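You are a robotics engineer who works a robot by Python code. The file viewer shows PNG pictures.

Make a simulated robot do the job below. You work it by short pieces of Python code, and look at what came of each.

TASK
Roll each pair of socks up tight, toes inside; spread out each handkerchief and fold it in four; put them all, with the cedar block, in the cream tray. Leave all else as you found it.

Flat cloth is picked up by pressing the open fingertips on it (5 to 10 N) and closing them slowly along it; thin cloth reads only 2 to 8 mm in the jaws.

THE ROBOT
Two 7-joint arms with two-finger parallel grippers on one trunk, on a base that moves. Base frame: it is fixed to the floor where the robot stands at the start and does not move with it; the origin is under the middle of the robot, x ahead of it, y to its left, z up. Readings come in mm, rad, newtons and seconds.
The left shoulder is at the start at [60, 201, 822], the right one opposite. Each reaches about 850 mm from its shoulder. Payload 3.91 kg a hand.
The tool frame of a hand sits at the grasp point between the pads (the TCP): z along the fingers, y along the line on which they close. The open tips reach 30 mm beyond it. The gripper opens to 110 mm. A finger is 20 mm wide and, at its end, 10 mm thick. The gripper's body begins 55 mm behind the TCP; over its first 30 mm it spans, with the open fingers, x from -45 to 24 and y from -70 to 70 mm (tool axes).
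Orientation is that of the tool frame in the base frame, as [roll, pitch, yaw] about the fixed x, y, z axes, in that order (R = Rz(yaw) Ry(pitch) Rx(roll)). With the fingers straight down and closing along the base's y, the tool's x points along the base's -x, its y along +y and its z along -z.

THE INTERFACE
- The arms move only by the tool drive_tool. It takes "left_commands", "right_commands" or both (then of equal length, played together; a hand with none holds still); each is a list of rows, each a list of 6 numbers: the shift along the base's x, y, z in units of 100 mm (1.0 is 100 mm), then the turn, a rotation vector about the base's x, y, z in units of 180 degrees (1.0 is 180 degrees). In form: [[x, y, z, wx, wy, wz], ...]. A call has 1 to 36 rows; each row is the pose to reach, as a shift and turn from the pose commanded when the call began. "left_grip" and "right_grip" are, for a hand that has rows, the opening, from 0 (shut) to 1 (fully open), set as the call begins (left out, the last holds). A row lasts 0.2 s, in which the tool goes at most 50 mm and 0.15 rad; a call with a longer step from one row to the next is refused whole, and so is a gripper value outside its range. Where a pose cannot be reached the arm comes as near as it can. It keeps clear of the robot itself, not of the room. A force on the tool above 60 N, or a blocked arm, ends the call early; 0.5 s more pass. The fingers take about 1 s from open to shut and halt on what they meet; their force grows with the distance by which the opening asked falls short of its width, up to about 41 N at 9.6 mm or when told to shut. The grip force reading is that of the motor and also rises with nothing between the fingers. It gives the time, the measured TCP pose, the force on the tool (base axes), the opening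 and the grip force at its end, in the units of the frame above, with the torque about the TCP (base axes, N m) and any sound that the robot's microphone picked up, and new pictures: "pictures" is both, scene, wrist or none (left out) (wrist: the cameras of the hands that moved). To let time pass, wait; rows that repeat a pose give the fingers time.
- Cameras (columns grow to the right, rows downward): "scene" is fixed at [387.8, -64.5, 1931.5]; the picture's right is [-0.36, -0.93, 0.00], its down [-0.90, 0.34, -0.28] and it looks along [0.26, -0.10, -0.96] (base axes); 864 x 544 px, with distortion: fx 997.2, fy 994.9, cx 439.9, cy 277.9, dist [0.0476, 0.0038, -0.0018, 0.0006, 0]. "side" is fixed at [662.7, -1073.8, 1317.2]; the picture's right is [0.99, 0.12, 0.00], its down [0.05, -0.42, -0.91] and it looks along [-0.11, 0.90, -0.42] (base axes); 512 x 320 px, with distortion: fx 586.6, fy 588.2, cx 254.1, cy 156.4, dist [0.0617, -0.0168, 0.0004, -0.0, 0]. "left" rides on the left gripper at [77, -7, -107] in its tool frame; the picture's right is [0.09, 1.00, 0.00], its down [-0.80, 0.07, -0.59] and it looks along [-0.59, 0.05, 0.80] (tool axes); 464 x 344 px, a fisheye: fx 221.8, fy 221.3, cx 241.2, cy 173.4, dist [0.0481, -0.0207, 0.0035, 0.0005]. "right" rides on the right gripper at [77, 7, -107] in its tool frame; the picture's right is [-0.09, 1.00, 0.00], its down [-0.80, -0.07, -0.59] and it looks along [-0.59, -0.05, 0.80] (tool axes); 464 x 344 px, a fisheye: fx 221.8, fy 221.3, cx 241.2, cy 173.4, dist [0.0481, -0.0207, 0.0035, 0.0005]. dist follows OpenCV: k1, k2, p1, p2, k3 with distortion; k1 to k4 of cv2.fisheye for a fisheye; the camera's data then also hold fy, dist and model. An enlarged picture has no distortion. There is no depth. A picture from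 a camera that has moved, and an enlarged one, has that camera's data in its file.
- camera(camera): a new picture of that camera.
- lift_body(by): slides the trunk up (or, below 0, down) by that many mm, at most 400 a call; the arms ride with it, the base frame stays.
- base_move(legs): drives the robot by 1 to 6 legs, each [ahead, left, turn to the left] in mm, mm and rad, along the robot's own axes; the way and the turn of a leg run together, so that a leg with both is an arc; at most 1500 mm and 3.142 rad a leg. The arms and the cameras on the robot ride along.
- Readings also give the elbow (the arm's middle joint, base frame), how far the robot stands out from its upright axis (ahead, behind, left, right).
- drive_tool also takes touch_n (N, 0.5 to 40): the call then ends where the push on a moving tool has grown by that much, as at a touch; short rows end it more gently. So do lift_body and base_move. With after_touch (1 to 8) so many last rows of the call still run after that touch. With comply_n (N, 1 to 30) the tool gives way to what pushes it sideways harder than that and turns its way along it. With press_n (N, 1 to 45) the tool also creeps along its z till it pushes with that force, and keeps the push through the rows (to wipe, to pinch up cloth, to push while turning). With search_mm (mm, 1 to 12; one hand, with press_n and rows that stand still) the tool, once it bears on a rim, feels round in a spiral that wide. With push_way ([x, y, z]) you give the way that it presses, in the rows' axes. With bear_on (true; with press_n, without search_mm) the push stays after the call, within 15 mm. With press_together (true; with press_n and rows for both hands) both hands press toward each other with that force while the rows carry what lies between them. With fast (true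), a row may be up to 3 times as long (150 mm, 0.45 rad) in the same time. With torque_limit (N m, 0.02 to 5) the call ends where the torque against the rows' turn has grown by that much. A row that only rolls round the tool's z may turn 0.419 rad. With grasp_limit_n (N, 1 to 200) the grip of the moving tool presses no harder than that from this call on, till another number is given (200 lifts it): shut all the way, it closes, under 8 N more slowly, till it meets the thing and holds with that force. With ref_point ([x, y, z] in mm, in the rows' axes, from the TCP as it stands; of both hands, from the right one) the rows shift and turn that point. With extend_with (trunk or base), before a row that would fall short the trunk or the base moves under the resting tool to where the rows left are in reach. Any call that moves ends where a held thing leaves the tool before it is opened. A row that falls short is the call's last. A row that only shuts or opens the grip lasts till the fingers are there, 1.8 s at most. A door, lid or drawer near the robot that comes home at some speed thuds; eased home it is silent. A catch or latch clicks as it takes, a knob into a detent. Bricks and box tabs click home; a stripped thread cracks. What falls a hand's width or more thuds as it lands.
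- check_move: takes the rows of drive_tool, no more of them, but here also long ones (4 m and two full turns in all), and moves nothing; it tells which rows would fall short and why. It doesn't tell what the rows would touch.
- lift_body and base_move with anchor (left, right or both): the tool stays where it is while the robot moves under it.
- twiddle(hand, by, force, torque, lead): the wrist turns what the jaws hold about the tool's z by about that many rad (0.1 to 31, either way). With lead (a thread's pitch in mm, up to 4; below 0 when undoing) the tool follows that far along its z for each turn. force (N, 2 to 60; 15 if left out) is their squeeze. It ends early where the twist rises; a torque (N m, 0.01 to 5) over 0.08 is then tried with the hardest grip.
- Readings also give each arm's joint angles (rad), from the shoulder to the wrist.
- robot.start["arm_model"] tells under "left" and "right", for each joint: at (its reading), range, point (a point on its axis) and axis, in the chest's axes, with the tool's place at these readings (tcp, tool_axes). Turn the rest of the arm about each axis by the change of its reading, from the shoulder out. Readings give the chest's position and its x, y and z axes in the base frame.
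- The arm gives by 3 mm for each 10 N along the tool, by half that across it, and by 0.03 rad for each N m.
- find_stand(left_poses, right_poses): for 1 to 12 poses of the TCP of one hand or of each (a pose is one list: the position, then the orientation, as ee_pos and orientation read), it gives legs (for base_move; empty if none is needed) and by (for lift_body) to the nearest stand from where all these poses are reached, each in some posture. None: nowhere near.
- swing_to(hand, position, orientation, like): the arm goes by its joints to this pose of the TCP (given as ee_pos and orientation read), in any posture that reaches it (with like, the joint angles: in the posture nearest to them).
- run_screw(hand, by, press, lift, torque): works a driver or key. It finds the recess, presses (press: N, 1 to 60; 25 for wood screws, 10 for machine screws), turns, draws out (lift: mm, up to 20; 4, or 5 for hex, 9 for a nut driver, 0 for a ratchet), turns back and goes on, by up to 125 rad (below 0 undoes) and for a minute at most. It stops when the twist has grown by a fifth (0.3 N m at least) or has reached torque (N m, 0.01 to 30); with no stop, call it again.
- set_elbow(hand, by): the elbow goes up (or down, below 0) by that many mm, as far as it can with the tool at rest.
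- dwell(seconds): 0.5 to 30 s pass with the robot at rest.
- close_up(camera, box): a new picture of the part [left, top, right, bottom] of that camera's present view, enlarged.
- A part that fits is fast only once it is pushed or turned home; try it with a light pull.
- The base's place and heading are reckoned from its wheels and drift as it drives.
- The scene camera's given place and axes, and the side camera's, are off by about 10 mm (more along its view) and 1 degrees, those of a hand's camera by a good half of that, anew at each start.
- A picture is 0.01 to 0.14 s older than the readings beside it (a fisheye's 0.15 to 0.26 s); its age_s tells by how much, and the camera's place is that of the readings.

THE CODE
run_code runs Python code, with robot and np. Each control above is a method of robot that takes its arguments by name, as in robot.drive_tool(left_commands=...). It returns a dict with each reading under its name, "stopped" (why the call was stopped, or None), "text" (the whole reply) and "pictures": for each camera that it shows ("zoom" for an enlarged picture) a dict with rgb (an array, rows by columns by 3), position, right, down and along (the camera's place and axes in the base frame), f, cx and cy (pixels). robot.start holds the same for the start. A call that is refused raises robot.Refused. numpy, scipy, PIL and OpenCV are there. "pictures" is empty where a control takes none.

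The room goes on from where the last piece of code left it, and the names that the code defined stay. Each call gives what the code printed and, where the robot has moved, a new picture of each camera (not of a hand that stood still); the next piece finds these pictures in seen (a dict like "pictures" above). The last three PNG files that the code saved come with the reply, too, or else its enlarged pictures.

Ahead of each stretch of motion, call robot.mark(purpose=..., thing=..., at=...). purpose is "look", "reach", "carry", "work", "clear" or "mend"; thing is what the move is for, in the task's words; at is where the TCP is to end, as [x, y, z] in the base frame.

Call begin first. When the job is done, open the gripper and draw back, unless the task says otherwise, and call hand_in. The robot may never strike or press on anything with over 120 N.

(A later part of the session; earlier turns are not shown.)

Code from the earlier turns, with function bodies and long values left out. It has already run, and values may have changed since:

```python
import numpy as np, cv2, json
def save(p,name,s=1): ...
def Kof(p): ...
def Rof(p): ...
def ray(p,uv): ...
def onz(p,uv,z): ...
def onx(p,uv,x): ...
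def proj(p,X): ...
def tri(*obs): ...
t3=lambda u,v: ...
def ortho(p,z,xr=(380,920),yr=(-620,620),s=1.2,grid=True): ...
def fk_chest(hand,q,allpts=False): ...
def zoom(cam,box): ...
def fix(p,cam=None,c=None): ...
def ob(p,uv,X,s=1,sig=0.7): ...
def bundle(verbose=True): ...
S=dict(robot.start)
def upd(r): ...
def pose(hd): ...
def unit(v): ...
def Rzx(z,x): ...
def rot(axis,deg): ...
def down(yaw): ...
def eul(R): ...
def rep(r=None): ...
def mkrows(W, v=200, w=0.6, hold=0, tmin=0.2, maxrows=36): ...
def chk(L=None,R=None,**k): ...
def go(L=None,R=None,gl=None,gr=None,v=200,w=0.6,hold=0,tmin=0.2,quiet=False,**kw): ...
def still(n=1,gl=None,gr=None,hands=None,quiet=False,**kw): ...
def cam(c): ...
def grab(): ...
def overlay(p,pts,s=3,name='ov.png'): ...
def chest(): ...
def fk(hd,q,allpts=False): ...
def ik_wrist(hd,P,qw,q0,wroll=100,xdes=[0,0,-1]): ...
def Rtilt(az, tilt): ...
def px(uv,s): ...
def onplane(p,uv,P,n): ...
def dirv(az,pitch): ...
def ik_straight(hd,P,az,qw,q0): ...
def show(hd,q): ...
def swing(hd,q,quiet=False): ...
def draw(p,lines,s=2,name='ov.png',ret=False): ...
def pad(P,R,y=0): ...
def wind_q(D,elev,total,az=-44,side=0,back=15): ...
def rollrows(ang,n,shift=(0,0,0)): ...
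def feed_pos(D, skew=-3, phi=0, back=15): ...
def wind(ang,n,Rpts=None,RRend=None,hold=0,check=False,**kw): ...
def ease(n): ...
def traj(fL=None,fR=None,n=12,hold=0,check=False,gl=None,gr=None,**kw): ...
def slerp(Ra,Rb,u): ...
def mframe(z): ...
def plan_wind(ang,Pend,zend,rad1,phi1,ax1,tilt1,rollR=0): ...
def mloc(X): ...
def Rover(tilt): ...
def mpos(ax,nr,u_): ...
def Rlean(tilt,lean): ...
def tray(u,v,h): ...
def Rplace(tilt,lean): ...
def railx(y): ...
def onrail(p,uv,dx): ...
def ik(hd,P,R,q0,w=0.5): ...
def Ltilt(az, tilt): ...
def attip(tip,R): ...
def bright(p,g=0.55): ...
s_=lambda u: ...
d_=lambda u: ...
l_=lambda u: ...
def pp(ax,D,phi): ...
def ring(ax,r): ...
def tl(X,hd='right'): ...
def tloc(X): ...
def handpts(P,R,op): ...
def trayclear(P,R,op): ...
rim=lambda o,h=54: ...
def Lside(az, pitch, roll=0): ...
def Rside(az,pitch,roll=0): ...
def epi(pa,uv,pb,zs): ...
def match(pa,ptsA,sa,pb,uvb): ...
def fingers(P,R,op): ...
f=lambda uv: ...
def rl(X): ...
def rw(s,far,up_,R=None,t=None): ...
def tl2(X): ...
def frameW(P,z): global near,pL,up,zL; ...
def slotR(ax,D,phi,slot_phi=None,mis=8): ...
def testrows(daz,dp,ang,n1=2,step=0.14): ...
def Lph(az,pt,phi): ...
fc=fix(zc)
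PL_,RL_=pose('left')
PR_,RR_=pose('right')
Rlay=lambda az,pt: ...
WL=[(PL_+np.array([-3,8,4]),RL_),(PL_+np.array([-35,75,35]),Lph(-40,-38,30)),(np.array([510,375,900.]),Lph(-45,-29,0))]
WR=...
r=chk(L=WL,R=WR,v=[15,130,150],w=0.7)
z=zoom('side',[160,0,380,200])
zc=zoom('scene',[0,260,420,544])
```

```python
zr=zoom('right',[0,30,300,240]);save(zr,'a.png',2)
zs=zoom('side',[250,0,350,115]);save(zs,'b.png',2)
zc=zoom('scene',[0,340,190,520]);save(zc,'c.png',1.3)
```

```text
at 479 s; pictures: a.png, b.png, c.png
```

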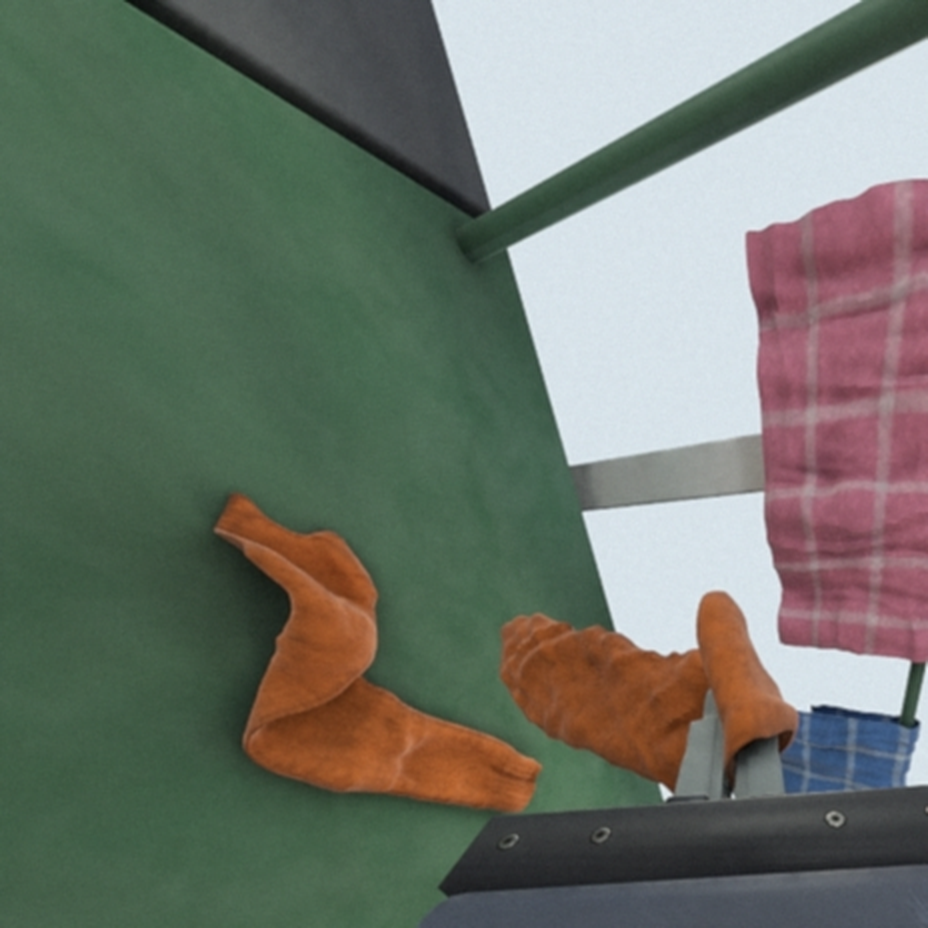

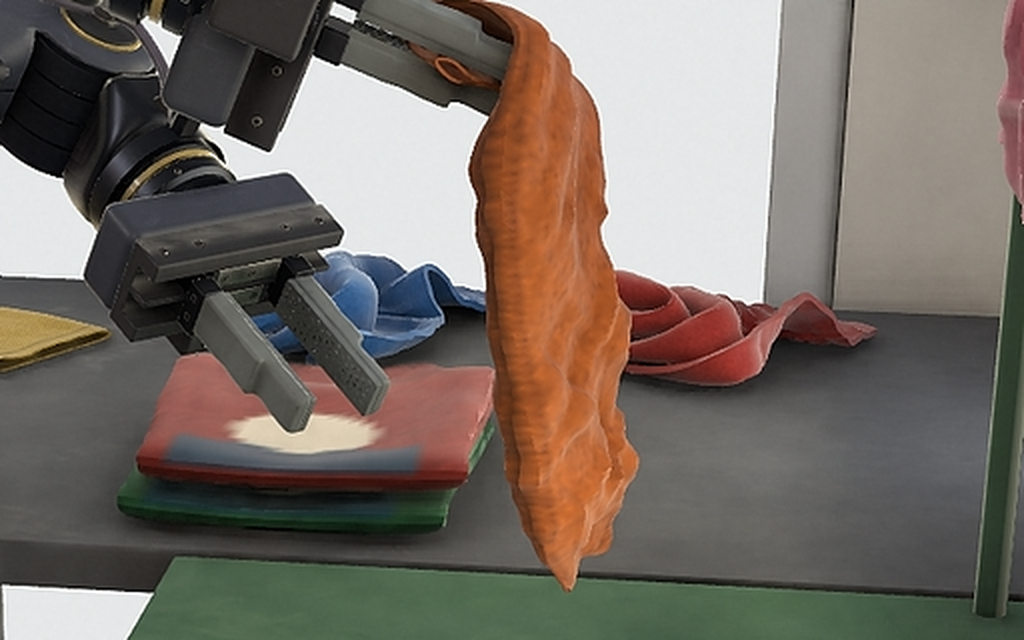

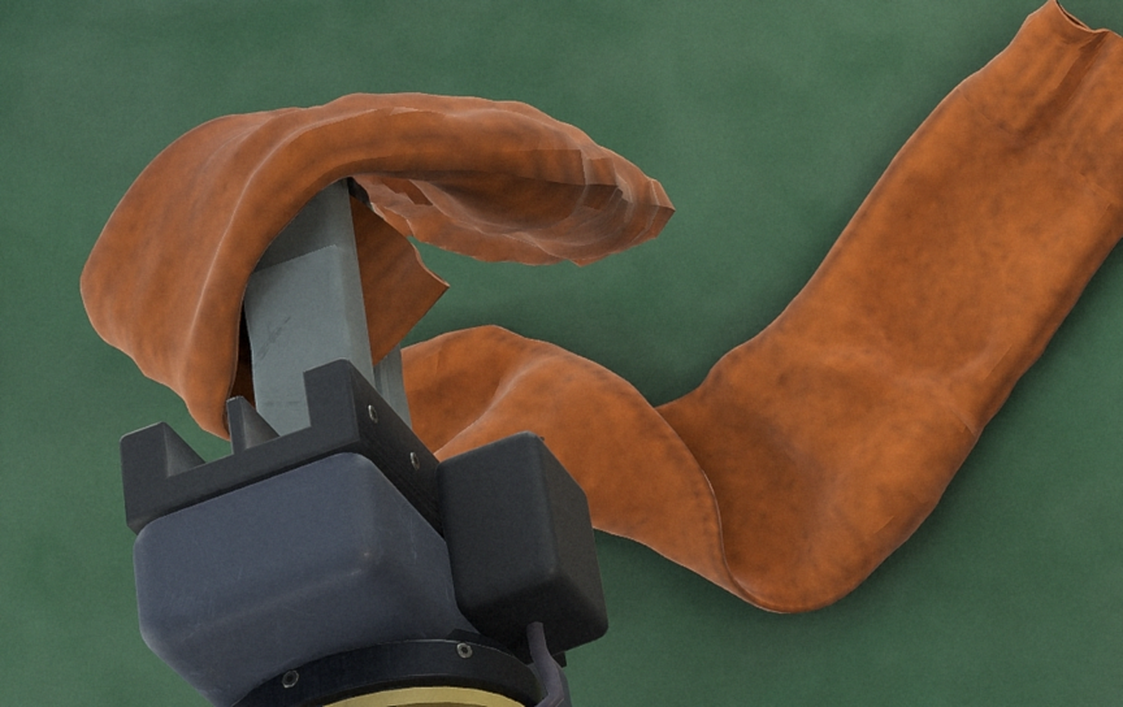

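```python
def rollrowsR(ang,n,shift=(0,0,0)):
    z=pose('right')[1][:,2]
    return [list(np.array(shift)/100*k/n)+list(z*ang*k/n/np.pi) for k in range(1,n+1)]
for a_ in (5.5,5.8):
    print(robot.check_move(right_commands=rollrowsR(a_,15,(0,0,20)))['text'][:200])
q=np.array(S['right_joint angles']);q[6]-=5.8
for P,az,pt,ro in [((600,200,1000),0,-28,-115),((610,110,880),-8,-35,-110),((630,25,805),-11,-40,-105),((630,25,805),-11,-40,-90)]:
    q_,e=ik('right',np.array(P,float),Rside(az,pt,ro),q,w=3);q=q_;print(q_.round(2),round(e,1))
```

```text
right hand would fall short: row 2, 3, 4, 5, 6, 7, 8, 9, 10 (row 2: the arm would meet the robot's body; short by 1.0 mm and 0.367 rad; another posture of the arm reaches the last pose; with extend_wi
right hand would fall short: row 2, 3, 4, 5, 6, 7, 8, 9 (row 2: the arm would meet the robot's body; short by 1.0 mm and 0.419 rad; another posture of the arm reaches the last pose; with extend_with t
[-1.56  0.69 -0.75  1.79 -1.57  0.59 -2.95] 68.6
[-0.93  0.59 -0.02  1.9  -1.57  0.98 -2.95] 32.2
[-0.73  0.56 -0.07  1.99 -1.57  0.82 -2.95] 9.0
[-0.73  0.55 -0.06  1.95 -1.5   0.82 -2.79] 0.0
at 479 s; pictures: scene, side
```

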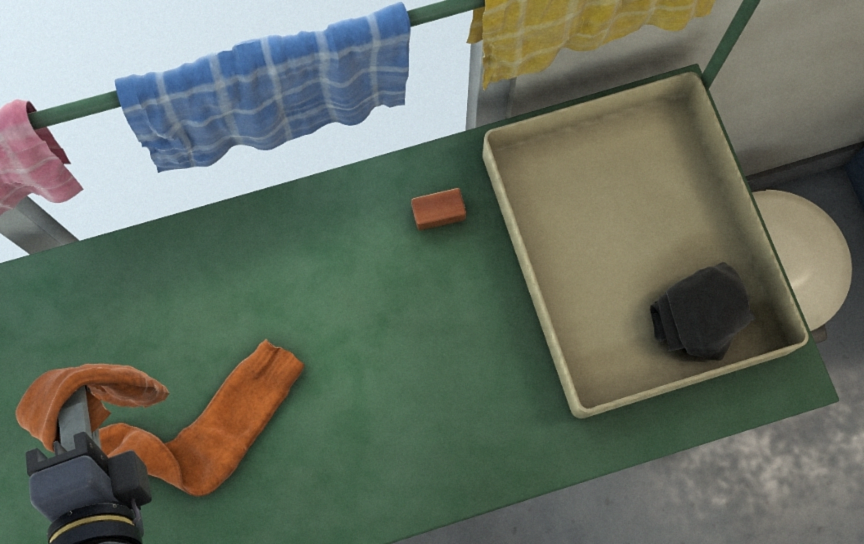

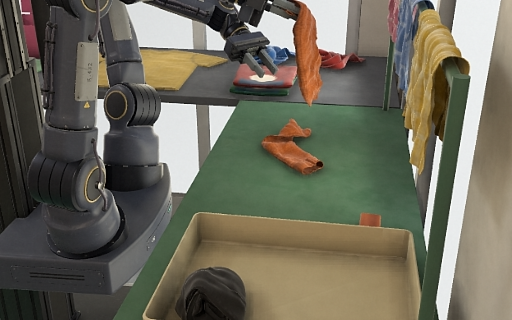

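```python
for z1,pt in ((1085,-55),(1075,-50),(1065,-55)):
    W=[(np.array([600,170,z1*1.]),Rside(5,pt,-125)),(np.array([600,175,1090.]),Rside(5,-25,-178))]
    r=chk(R=W,w=0.7)
    if 'every' in r['text']: break
```

```text
20 rows: every row is in reach
at 479 s; pictures: scene, side
```

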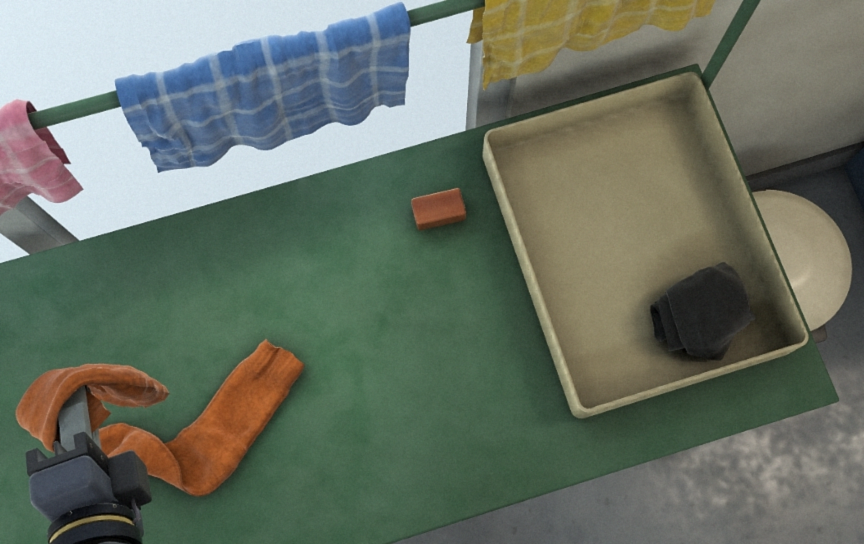

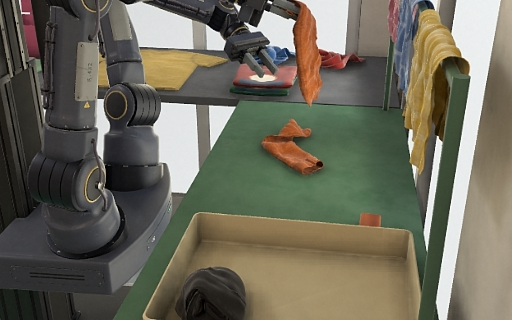

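```python
W=[(np.array([600,172,1088.]),Rside(5,-55,-135))]
r=chk(R=W,w=0.7)
if 'every' in r['text']:
    robot.mark(purpose='mend',thing='orange socks',at=W[-1][0].tolist())
    go(R=W,w=0.7,hold=3)
    zr=cam('right');save(zr,'a.png',2)
    zs=zoom('side',[230,0,370,150]);save(zs,'b.png',2)
    zc=zoom('scene',[0,320,210,530]);save(zc,'c.png',1.3)
```

```text
9 rows: every row is in reach
t=481.7 stop=None
 L p=[510.1, 375.4, 899.7] z=[0.62, -0.62, -0.48] x=[0.34, -0.34, 0.87] F=[0.7, 0.6, 0.1] open=33.7 gf=0.0 q=[-0.42, -0.28, -0.94, 1.98, -2.52, -1.02, -1.72]
 R p=[600.0, 171.5, 1087.1] z=[0.57, 0.05, -0.82] x=[-0.64, 0.65, -0.41] F=[-0.5, -0.3, -1.0] open=2.6 gf=40.6 q=[-1.01, 0.68, -0.06, 0.76, -0.61, 1.54, 1.52]
at 483 s; pictures: scene, right, side, a.png, b.png, c.png
```

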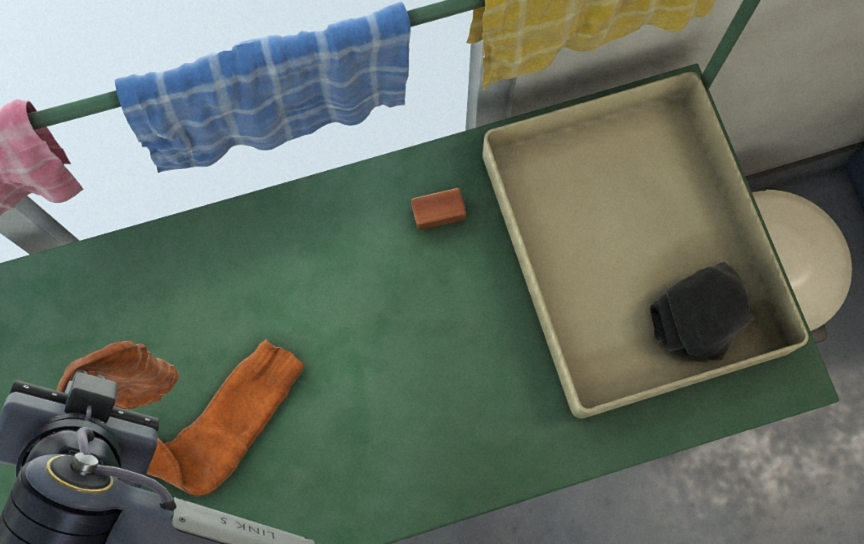

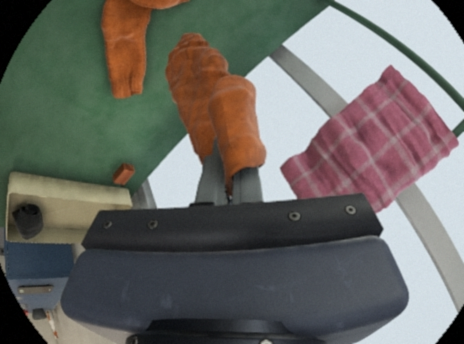

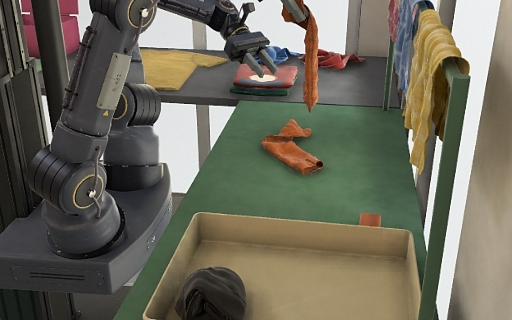

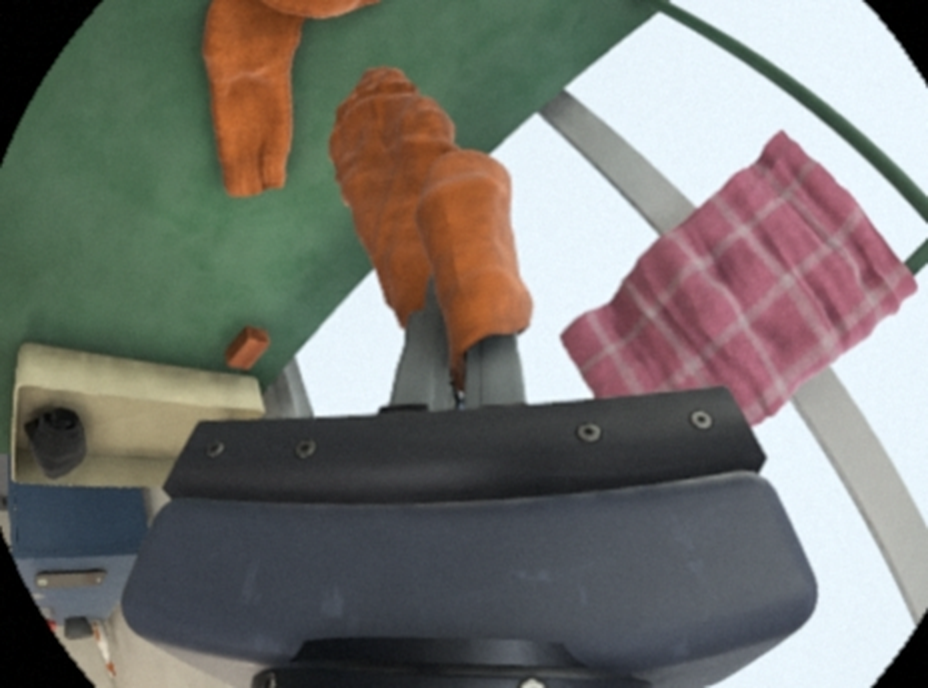

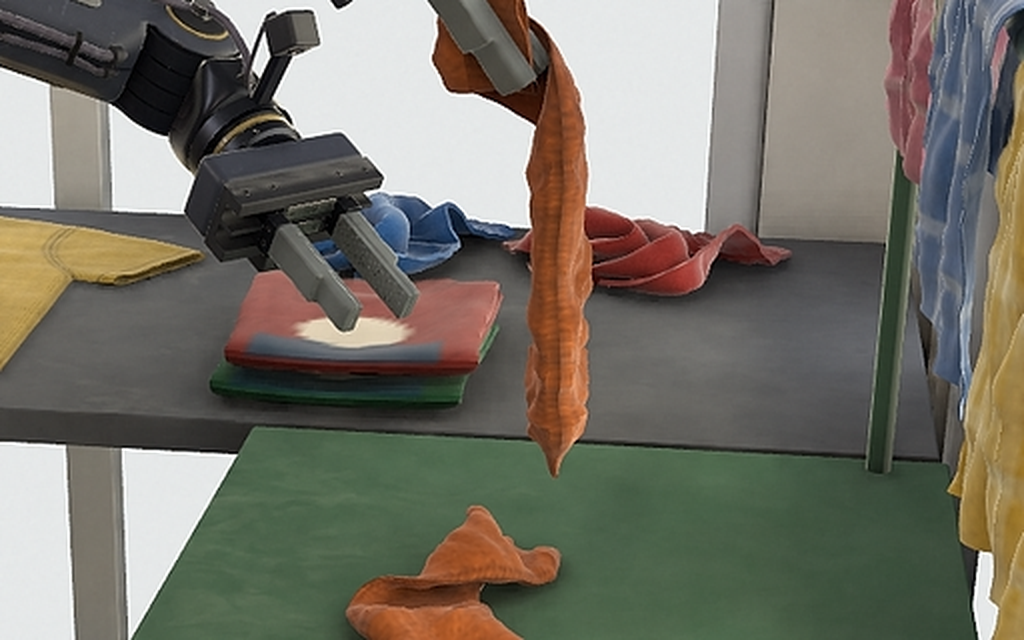

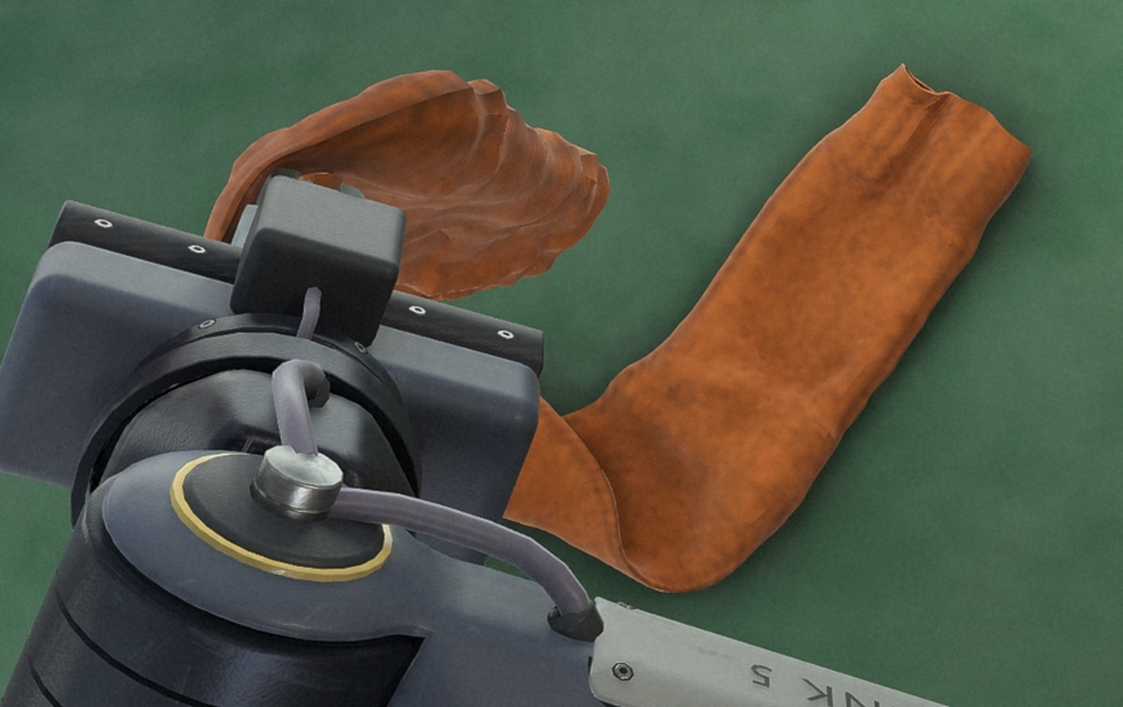

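```python
W=[(np.array([605,172,1090.]),Rside(5,-30,-180)),(np.array([615,175,1090.]),Rside(3,-3,-183))]
r=chk(R=W,w=0.7)
if 'every' in r['text']:
    robot.mark(purpose='mend',thing='orange socks',at=W[-1][0].tolist())
    go(R=W,w=0.7,hold=3)
    zr=cam('right');save(zr,'a.png',2)
    zs=zoom('side',[230,0,370,150]);save(zs,'b.png',2)
    zc=zoom('scene',[0,320,210,530]);save(zc,'c.png',1.3)
```

```text
15 rows: every row is in reach
t=486.4 stop=None
 L p=[510.0, 375.6, 899.7] z=[0.62, -0.62, -0.48] x=[0.34, -0.34, 0.87] F=[0.8, 0.5, 0.1] open=33.7 gf=0.1 q=[-0.42, -0.28, -0.94, 1.98, -2.52, -1.02, -1.72]
 R p=[615.1, 175.2, 1090.6] z=[1.0, 0.06, -0.05] x=[-0.05, -0.06, -1.0] F=[-0.1, 0.0, -2.9] open=2.6 gf=41.0 q=[-1.25, 0.52, -0.27, 1.53, -1.68, 0.96, 1.68]
at 487 s; pictures: scene, right, side, a.png, b.png, c.png
```

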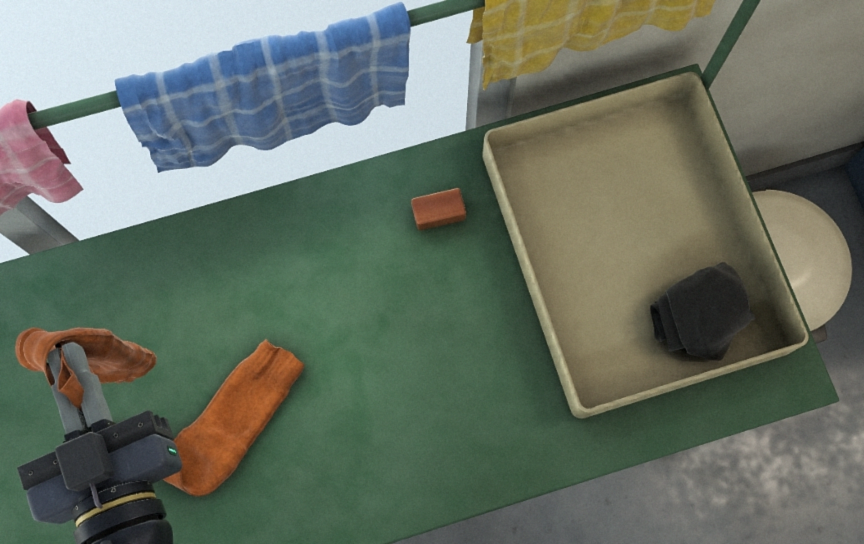

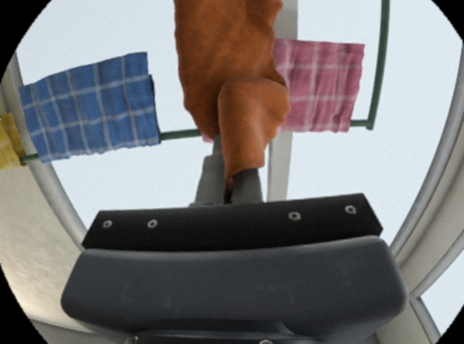

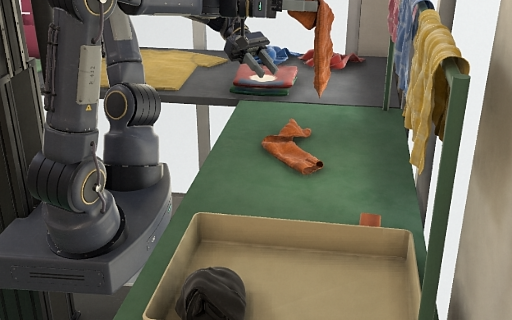

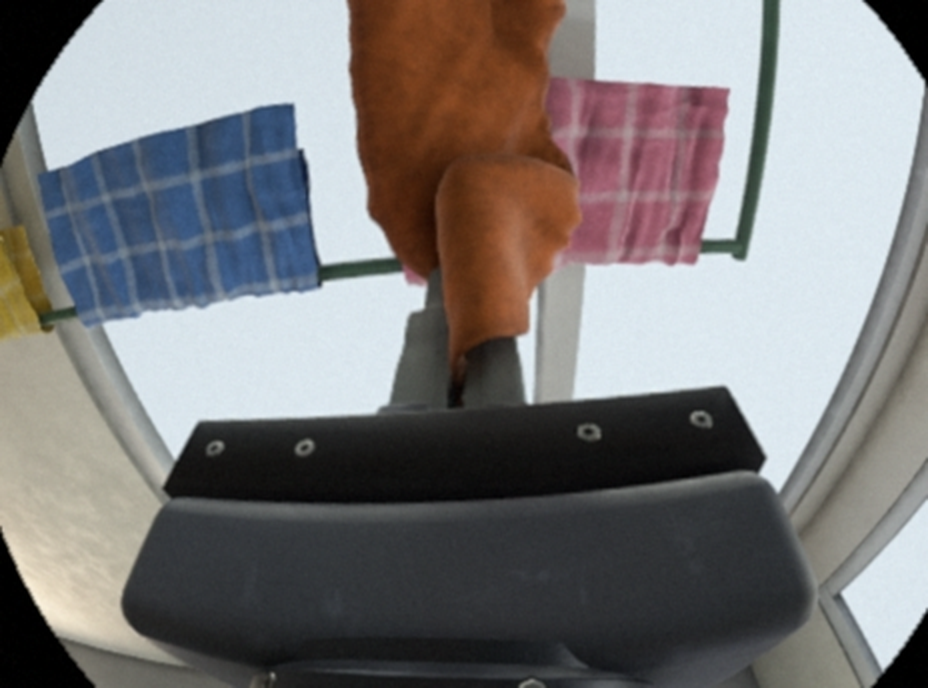

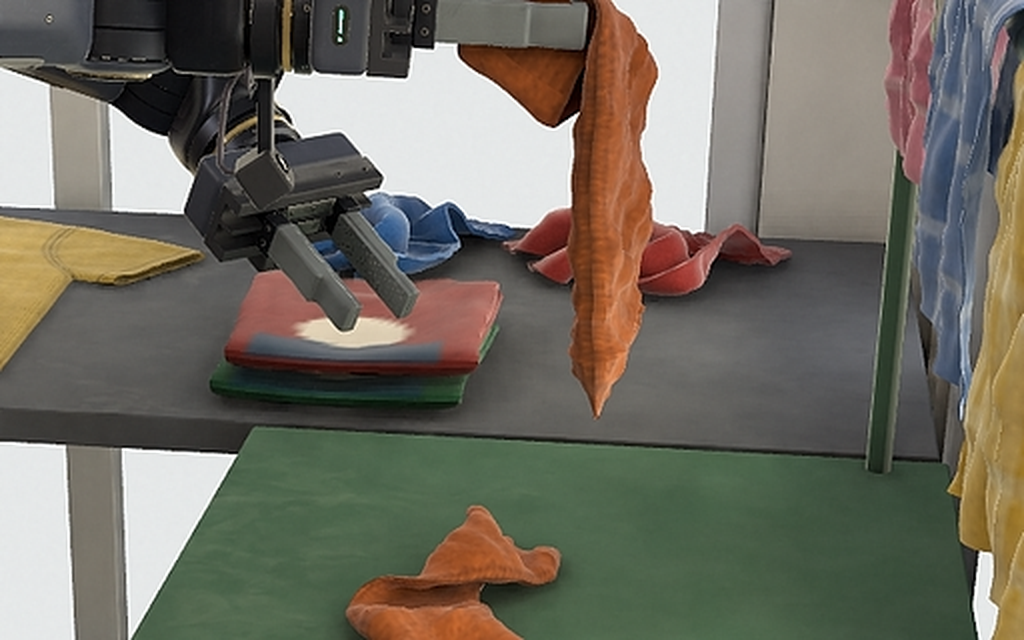

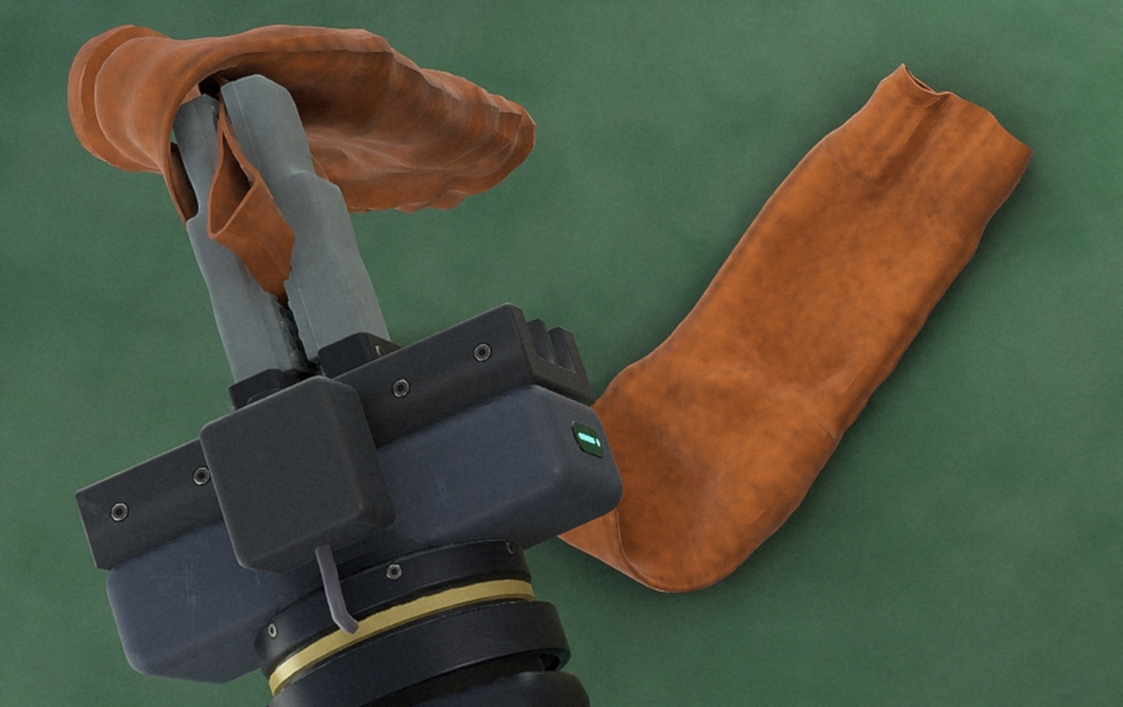

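```python
zl=zoom('left',[200,0,360,120]);save(zl,'a.png',2)
zs=zoom('side',[290,40,360,110]);save(zs,'b.png',2)
zr=zoom('right',[150,0,320,100]);save(zr,'c.png',1.5)
```

```text
at 487 s; pictures: a.png, b.png, c.png
```

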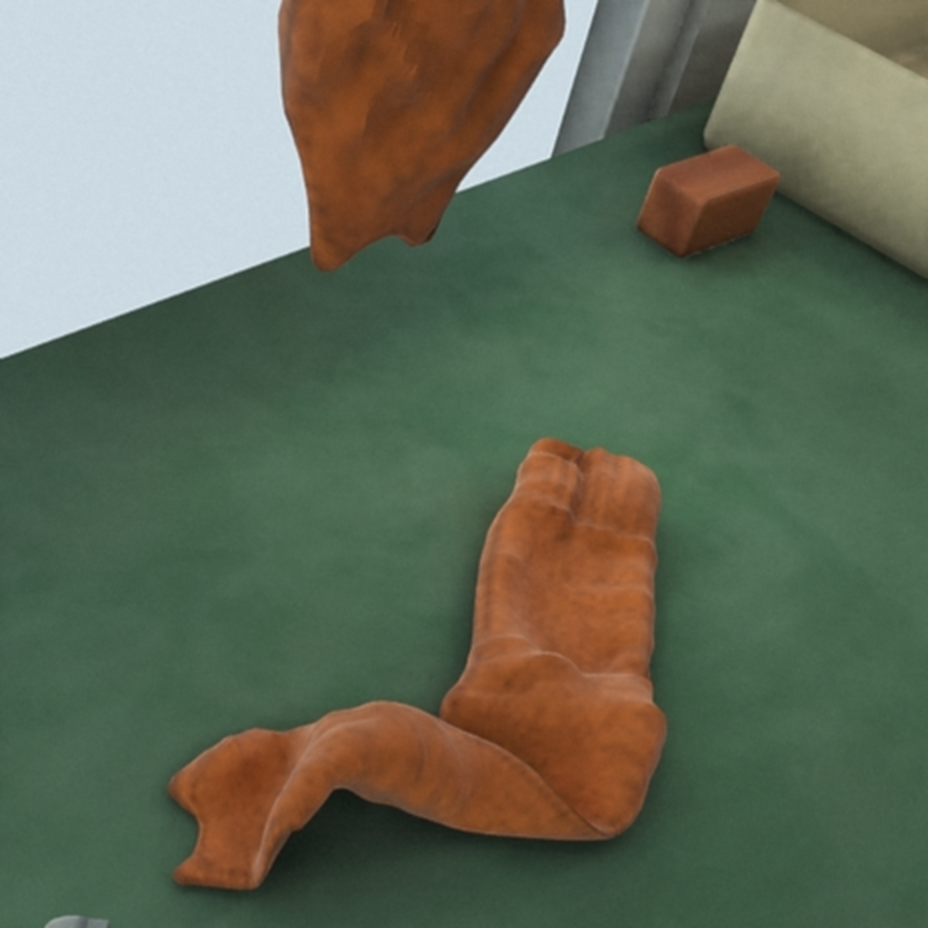

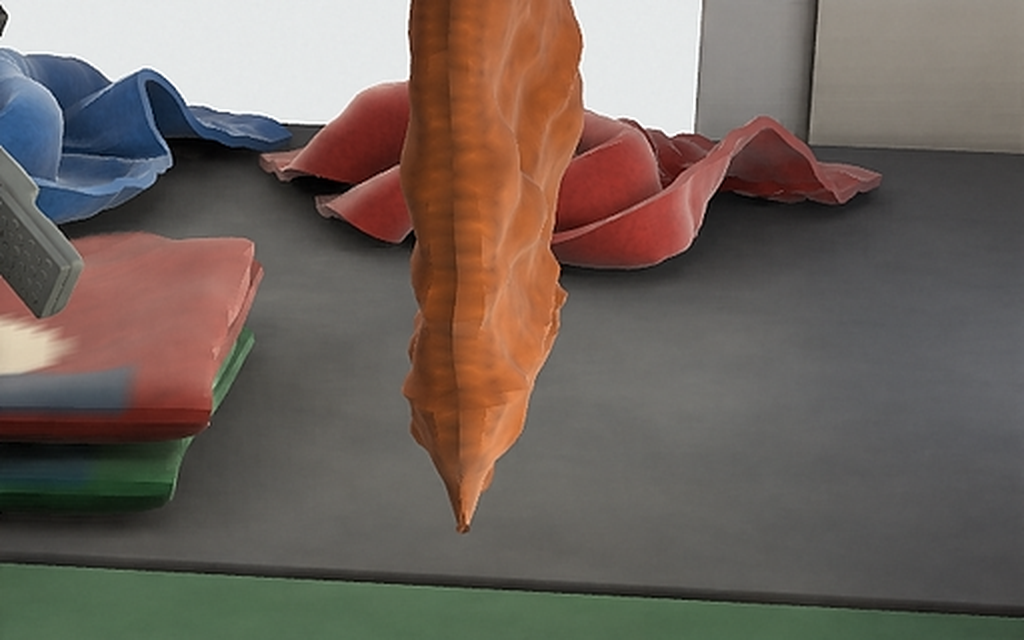

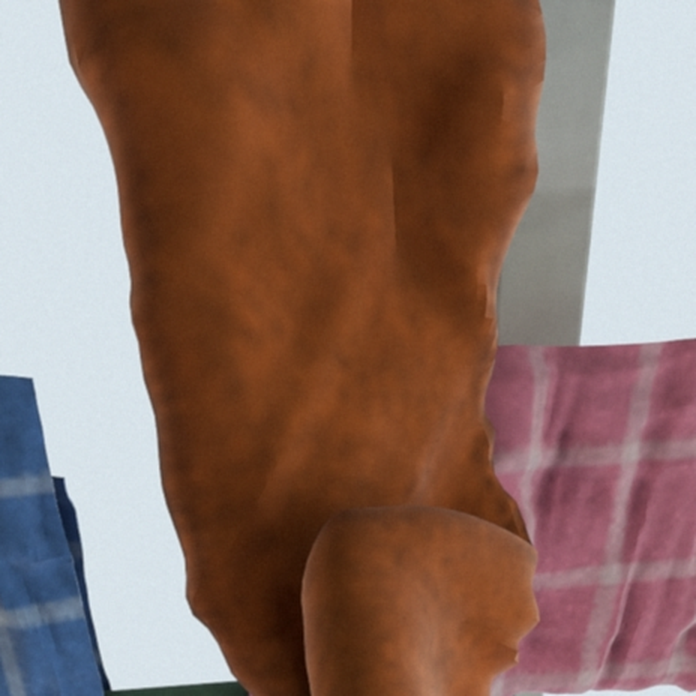

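```python
fl,fs=fix(zl),fix(zs)
for a_,b_ in [((425,243),(463,532)),((325,270),(490,490)),((325,270),(463,532))]:
    print(tri((fl,px(a_,2)),(fs,px(b_,2))))
for uv in [(280,60),(565,30),(300,160),(465,185)]:
    d=ray(fl,px(uv,2))[0];o=np.array(fl['position']);t=(660-o[0])/d[0];print(uv,(o+t*d).round(0))
```

```text
(array([659.9, 162. , 888.3]), [0.1, 0.1])
(array([665.8, 193.9, 888.2]), [0.4, 0.4])
(array([663.8, 189.8, 882.8]), [5.5, 5.5])
(280, 60) [660. 223. 932.]
(565, 30) [660. 124. 922.]
(300, 160) [660. 214. 915.]
(465, 185) [660. 150. 898.]
at 487 s; pictures: none, as the robot has not moved
```

```python
Rg=Lph(-80,-15,0);tip=np.array([665,170,910.]);Pg,_=attip(tip,Rg)
WL=[(Pg-85*Rg[:,2]+np.array([-8,0,0]),Lph(-74,-17,0)),(Pg,Rg)]
r=chk(L=WL,v=150)
if 'every' in r['text']:
    robot.mark(purpose='mend',thing='orange socks',at=Pg.tolist())
    go(L=WL,gl=60,v=150)
    go(L=[(Pg,Rg)],gl=0,hold=3,grasp_limit_n=200)
    zs=zoom('side',[230,0,380,150]);save(zs,'b.png',2)
```

```text
10 rows: every row is in reach
t=489.0 stop=None
 L p=[660.3, 197.9, 917.8] z=[0.17, -0.95, -0.26] x=[0.04, -0.26, 0.96] F=[0.6, 0.9, 0.1] open=59.4 gf=0.1 q=[-0.41, 0.59, -0.87, 1.5, -1.78, -1.64, -2.08]
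 R p=[615.2, 174.8, 1090.5] z=[1.0, 0.06, -0.05] x=[-0.05, -0.06, -1.0] F=[-0.2, 0.1, -2.9] open=2.6 gf=41.0 q=[-1.25, 0.52, -0.27, 1.53, -1.68, 0.96, 1.68]
t=490.0 stop=None
 L p=[659.8, 198.5, 917.9] z=[0.17, -0.95, -0.26] x=[0.04, -0.25, 0.97] F=[0.9, 0.8, -0.1] open=2.6 gf=41.1 q=[-0.4, 0.59, -0.87, 1.5, -1.78, -1.65, -2.08]
 R p=[615.3, 174.8, 1090.5] z=[1.0, 0.06, -0.05] x=[-0.05, -0.06, -1.0] F=[-0.3, 0.0, -2.8] open=2.6 gf=41.1 q=[-1.25, 0.52, -0.27, 1.53, -1.68, 0.96, 1.68]
at 490 s; pictures: scene, left, side, b.png
```

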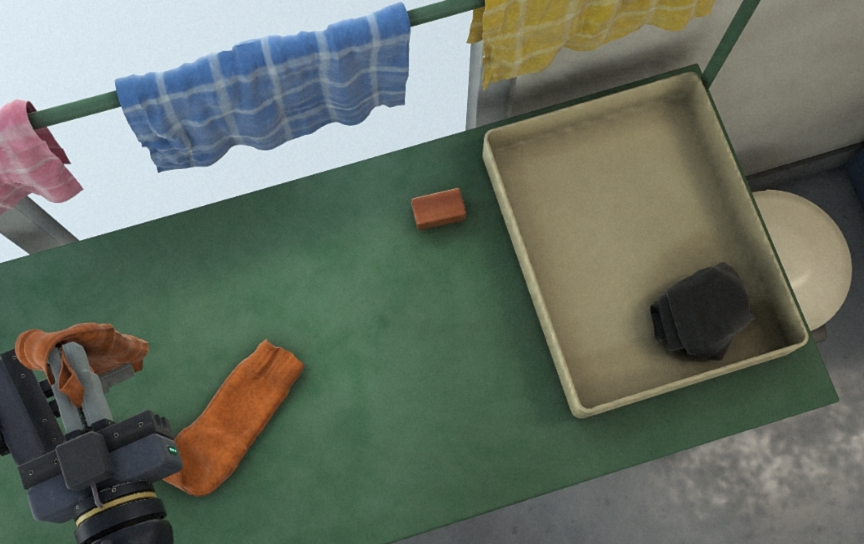

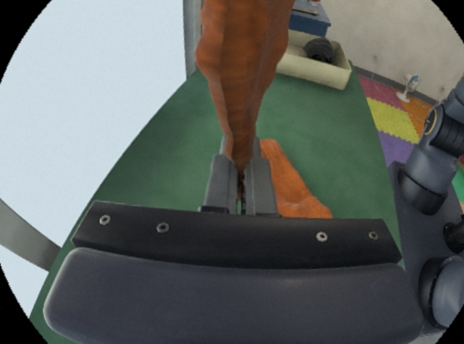

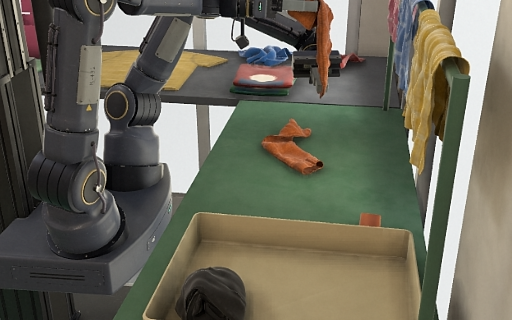

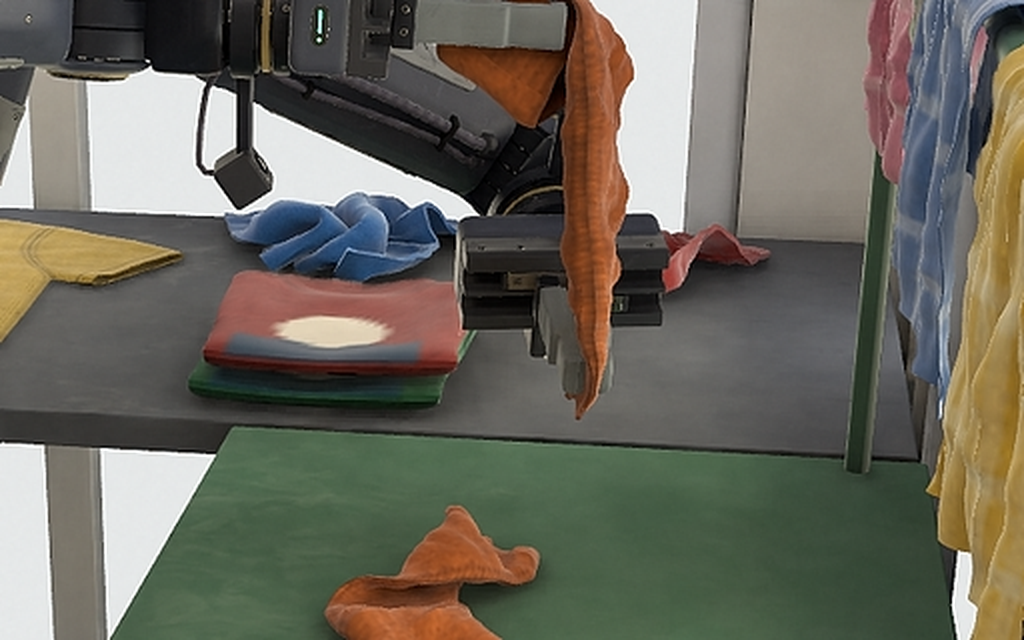

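```python
WL=[(np.array([660,200,965.]),Lph(-80,-12,30)),(np.array([645,190,1100.]),Lph(-82,-5,72))]
WR=[(np.array([545,140,1050.]),Rside(15,-3,-183)),(np.array([535,100,955.]),Rside(38,-5,-183))]
r=chk(L=WL,R=WR,v=130)
if 'every' in r['text']:
    robot.mark(purpose='mend',thing='orange socks',at=WL[-1][0].tolist())
    go(L=WL,R=WR,v=130)
    Rb=Rside(42,-5,-183)
    go(R=[(np.array([530,96,950.]),WR[-1][1]),(np.array([485,55,895.]),Rb)],gr=60,v=[12,110],hold=4)
    robot.dwell(seconds=0.8)
    zs=zoom('side',[210,0,390,170]);save(zs,'b.png',2)
    zr=cam('right');save(zr,'a.png',2)
    zc=zoom('scene',[0,300,240,520]);save(zc,'c.png',1.3)
```

```text
12 rows: every row is in reach
t=494.2 stop=None
 L p=[645.5, 189.8, 1100.0] z=[0.14, -0.99, -0.09] x=[-0.94, -0.16, 0.31] F=[0.4, 0.5, -1.0] open=2.6 gf=41.1 q=[-0.44, 0.41, -0.76, 1.22, -1.72, -1.7, -2.89]
 R p=[535.1, 100.0, 954.9] z=[0.79, 0.61, -0.09] x=[-0.04, -0.09, -1.0] F=[-0.2, -0.1, -1.2] open=2.6 gf=40.7 q=[-0.47, 0.12, 0.29, 2.31, -2.84, 0.58, 2.57]
t=498.1 stop=None
 L p=[645.6, 189.6, 1100.1] z=[0.14, -0.99, -0.09] x=[-0.94, -0.16, 0.31] F=[0.9, 0.7, -0.4] open=2.6 gf=41.1 q=[-0.44, 0.41, -0.76, 1.22, -1.72, -1.7, -2.89]
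 R p=[484.4, 55.5, 894.6] z=[0.74, 0.67, -0.09] x=[-0.03, -0.1, -0.99] F=[-0.5, -0.4, -2.0] open=59.7 gf=0.0 q=[0.78, 0.44, 1.54, 2.6, -2.86, 0.8, 2.22]
at 500 s; pictures: scene, right, left, side, b.png, a.png, c.png
```

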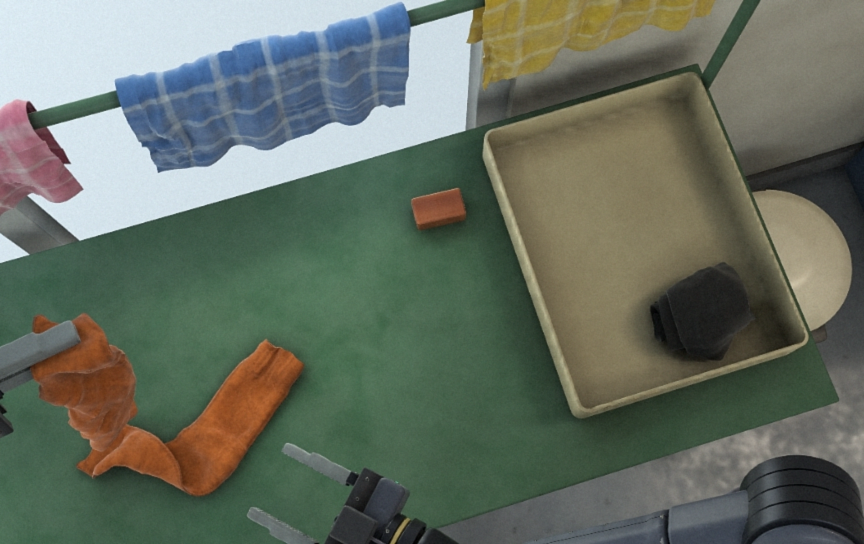

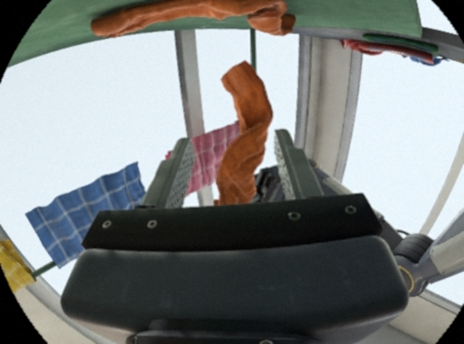

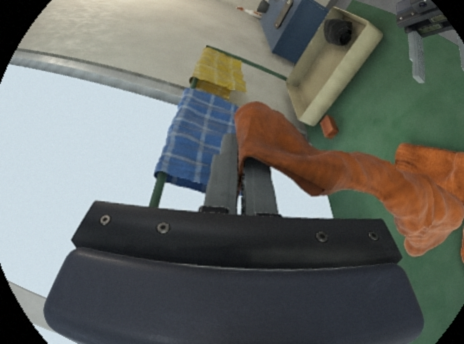

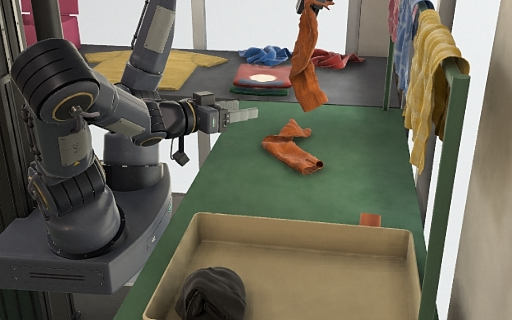

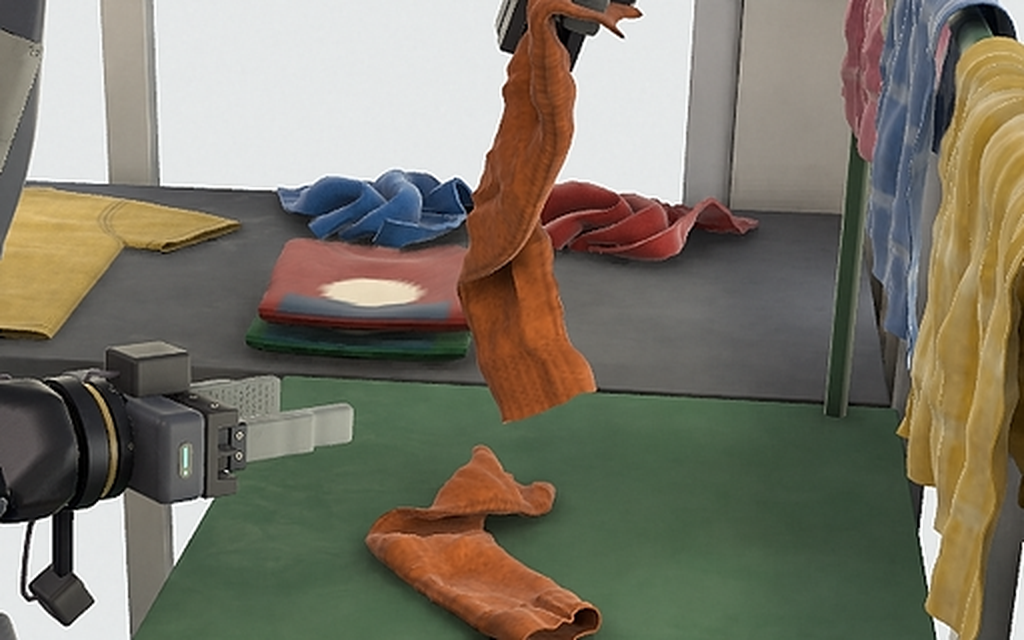

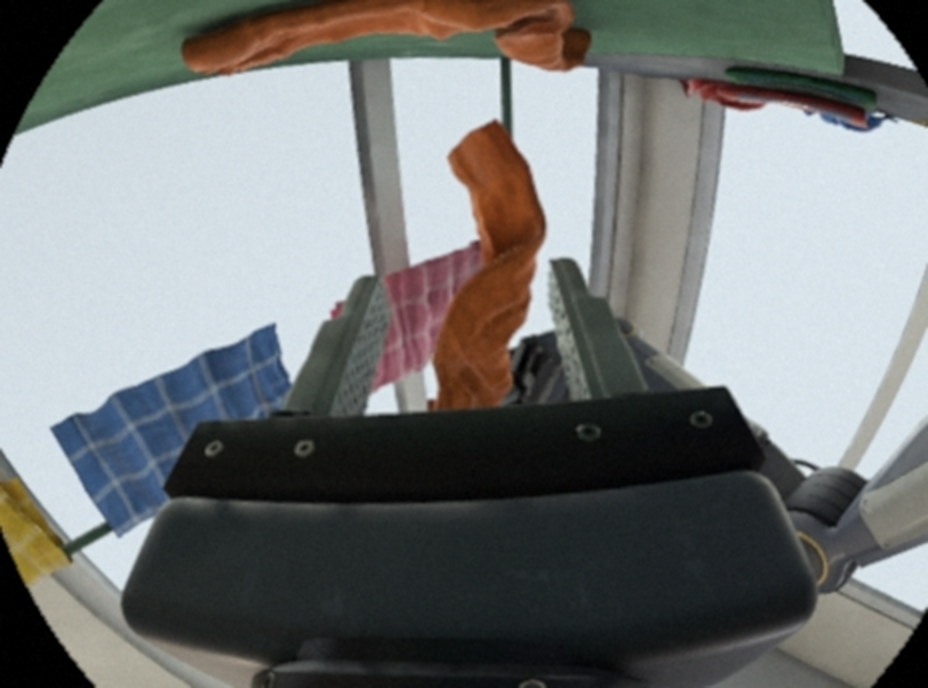

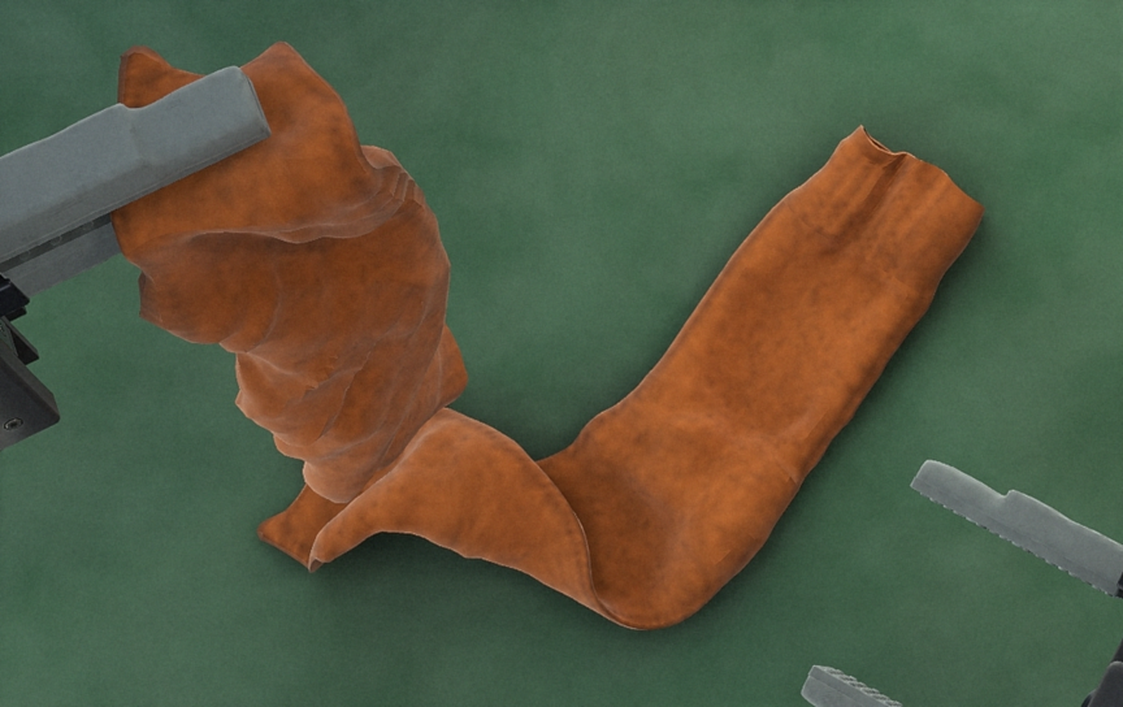

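```python
zr=zoom('right',[205,45,305,165]);save(zr,'a.png',2)
zs2=zoom('side',[275,30,345,120]);save(zs2,'b.png',2)
zl=zoom('left',[320,120,464,280]);save(zl,'c.png',1.6)
```

```text
at 503 s; pictures: a.png, b.png, c.png
```

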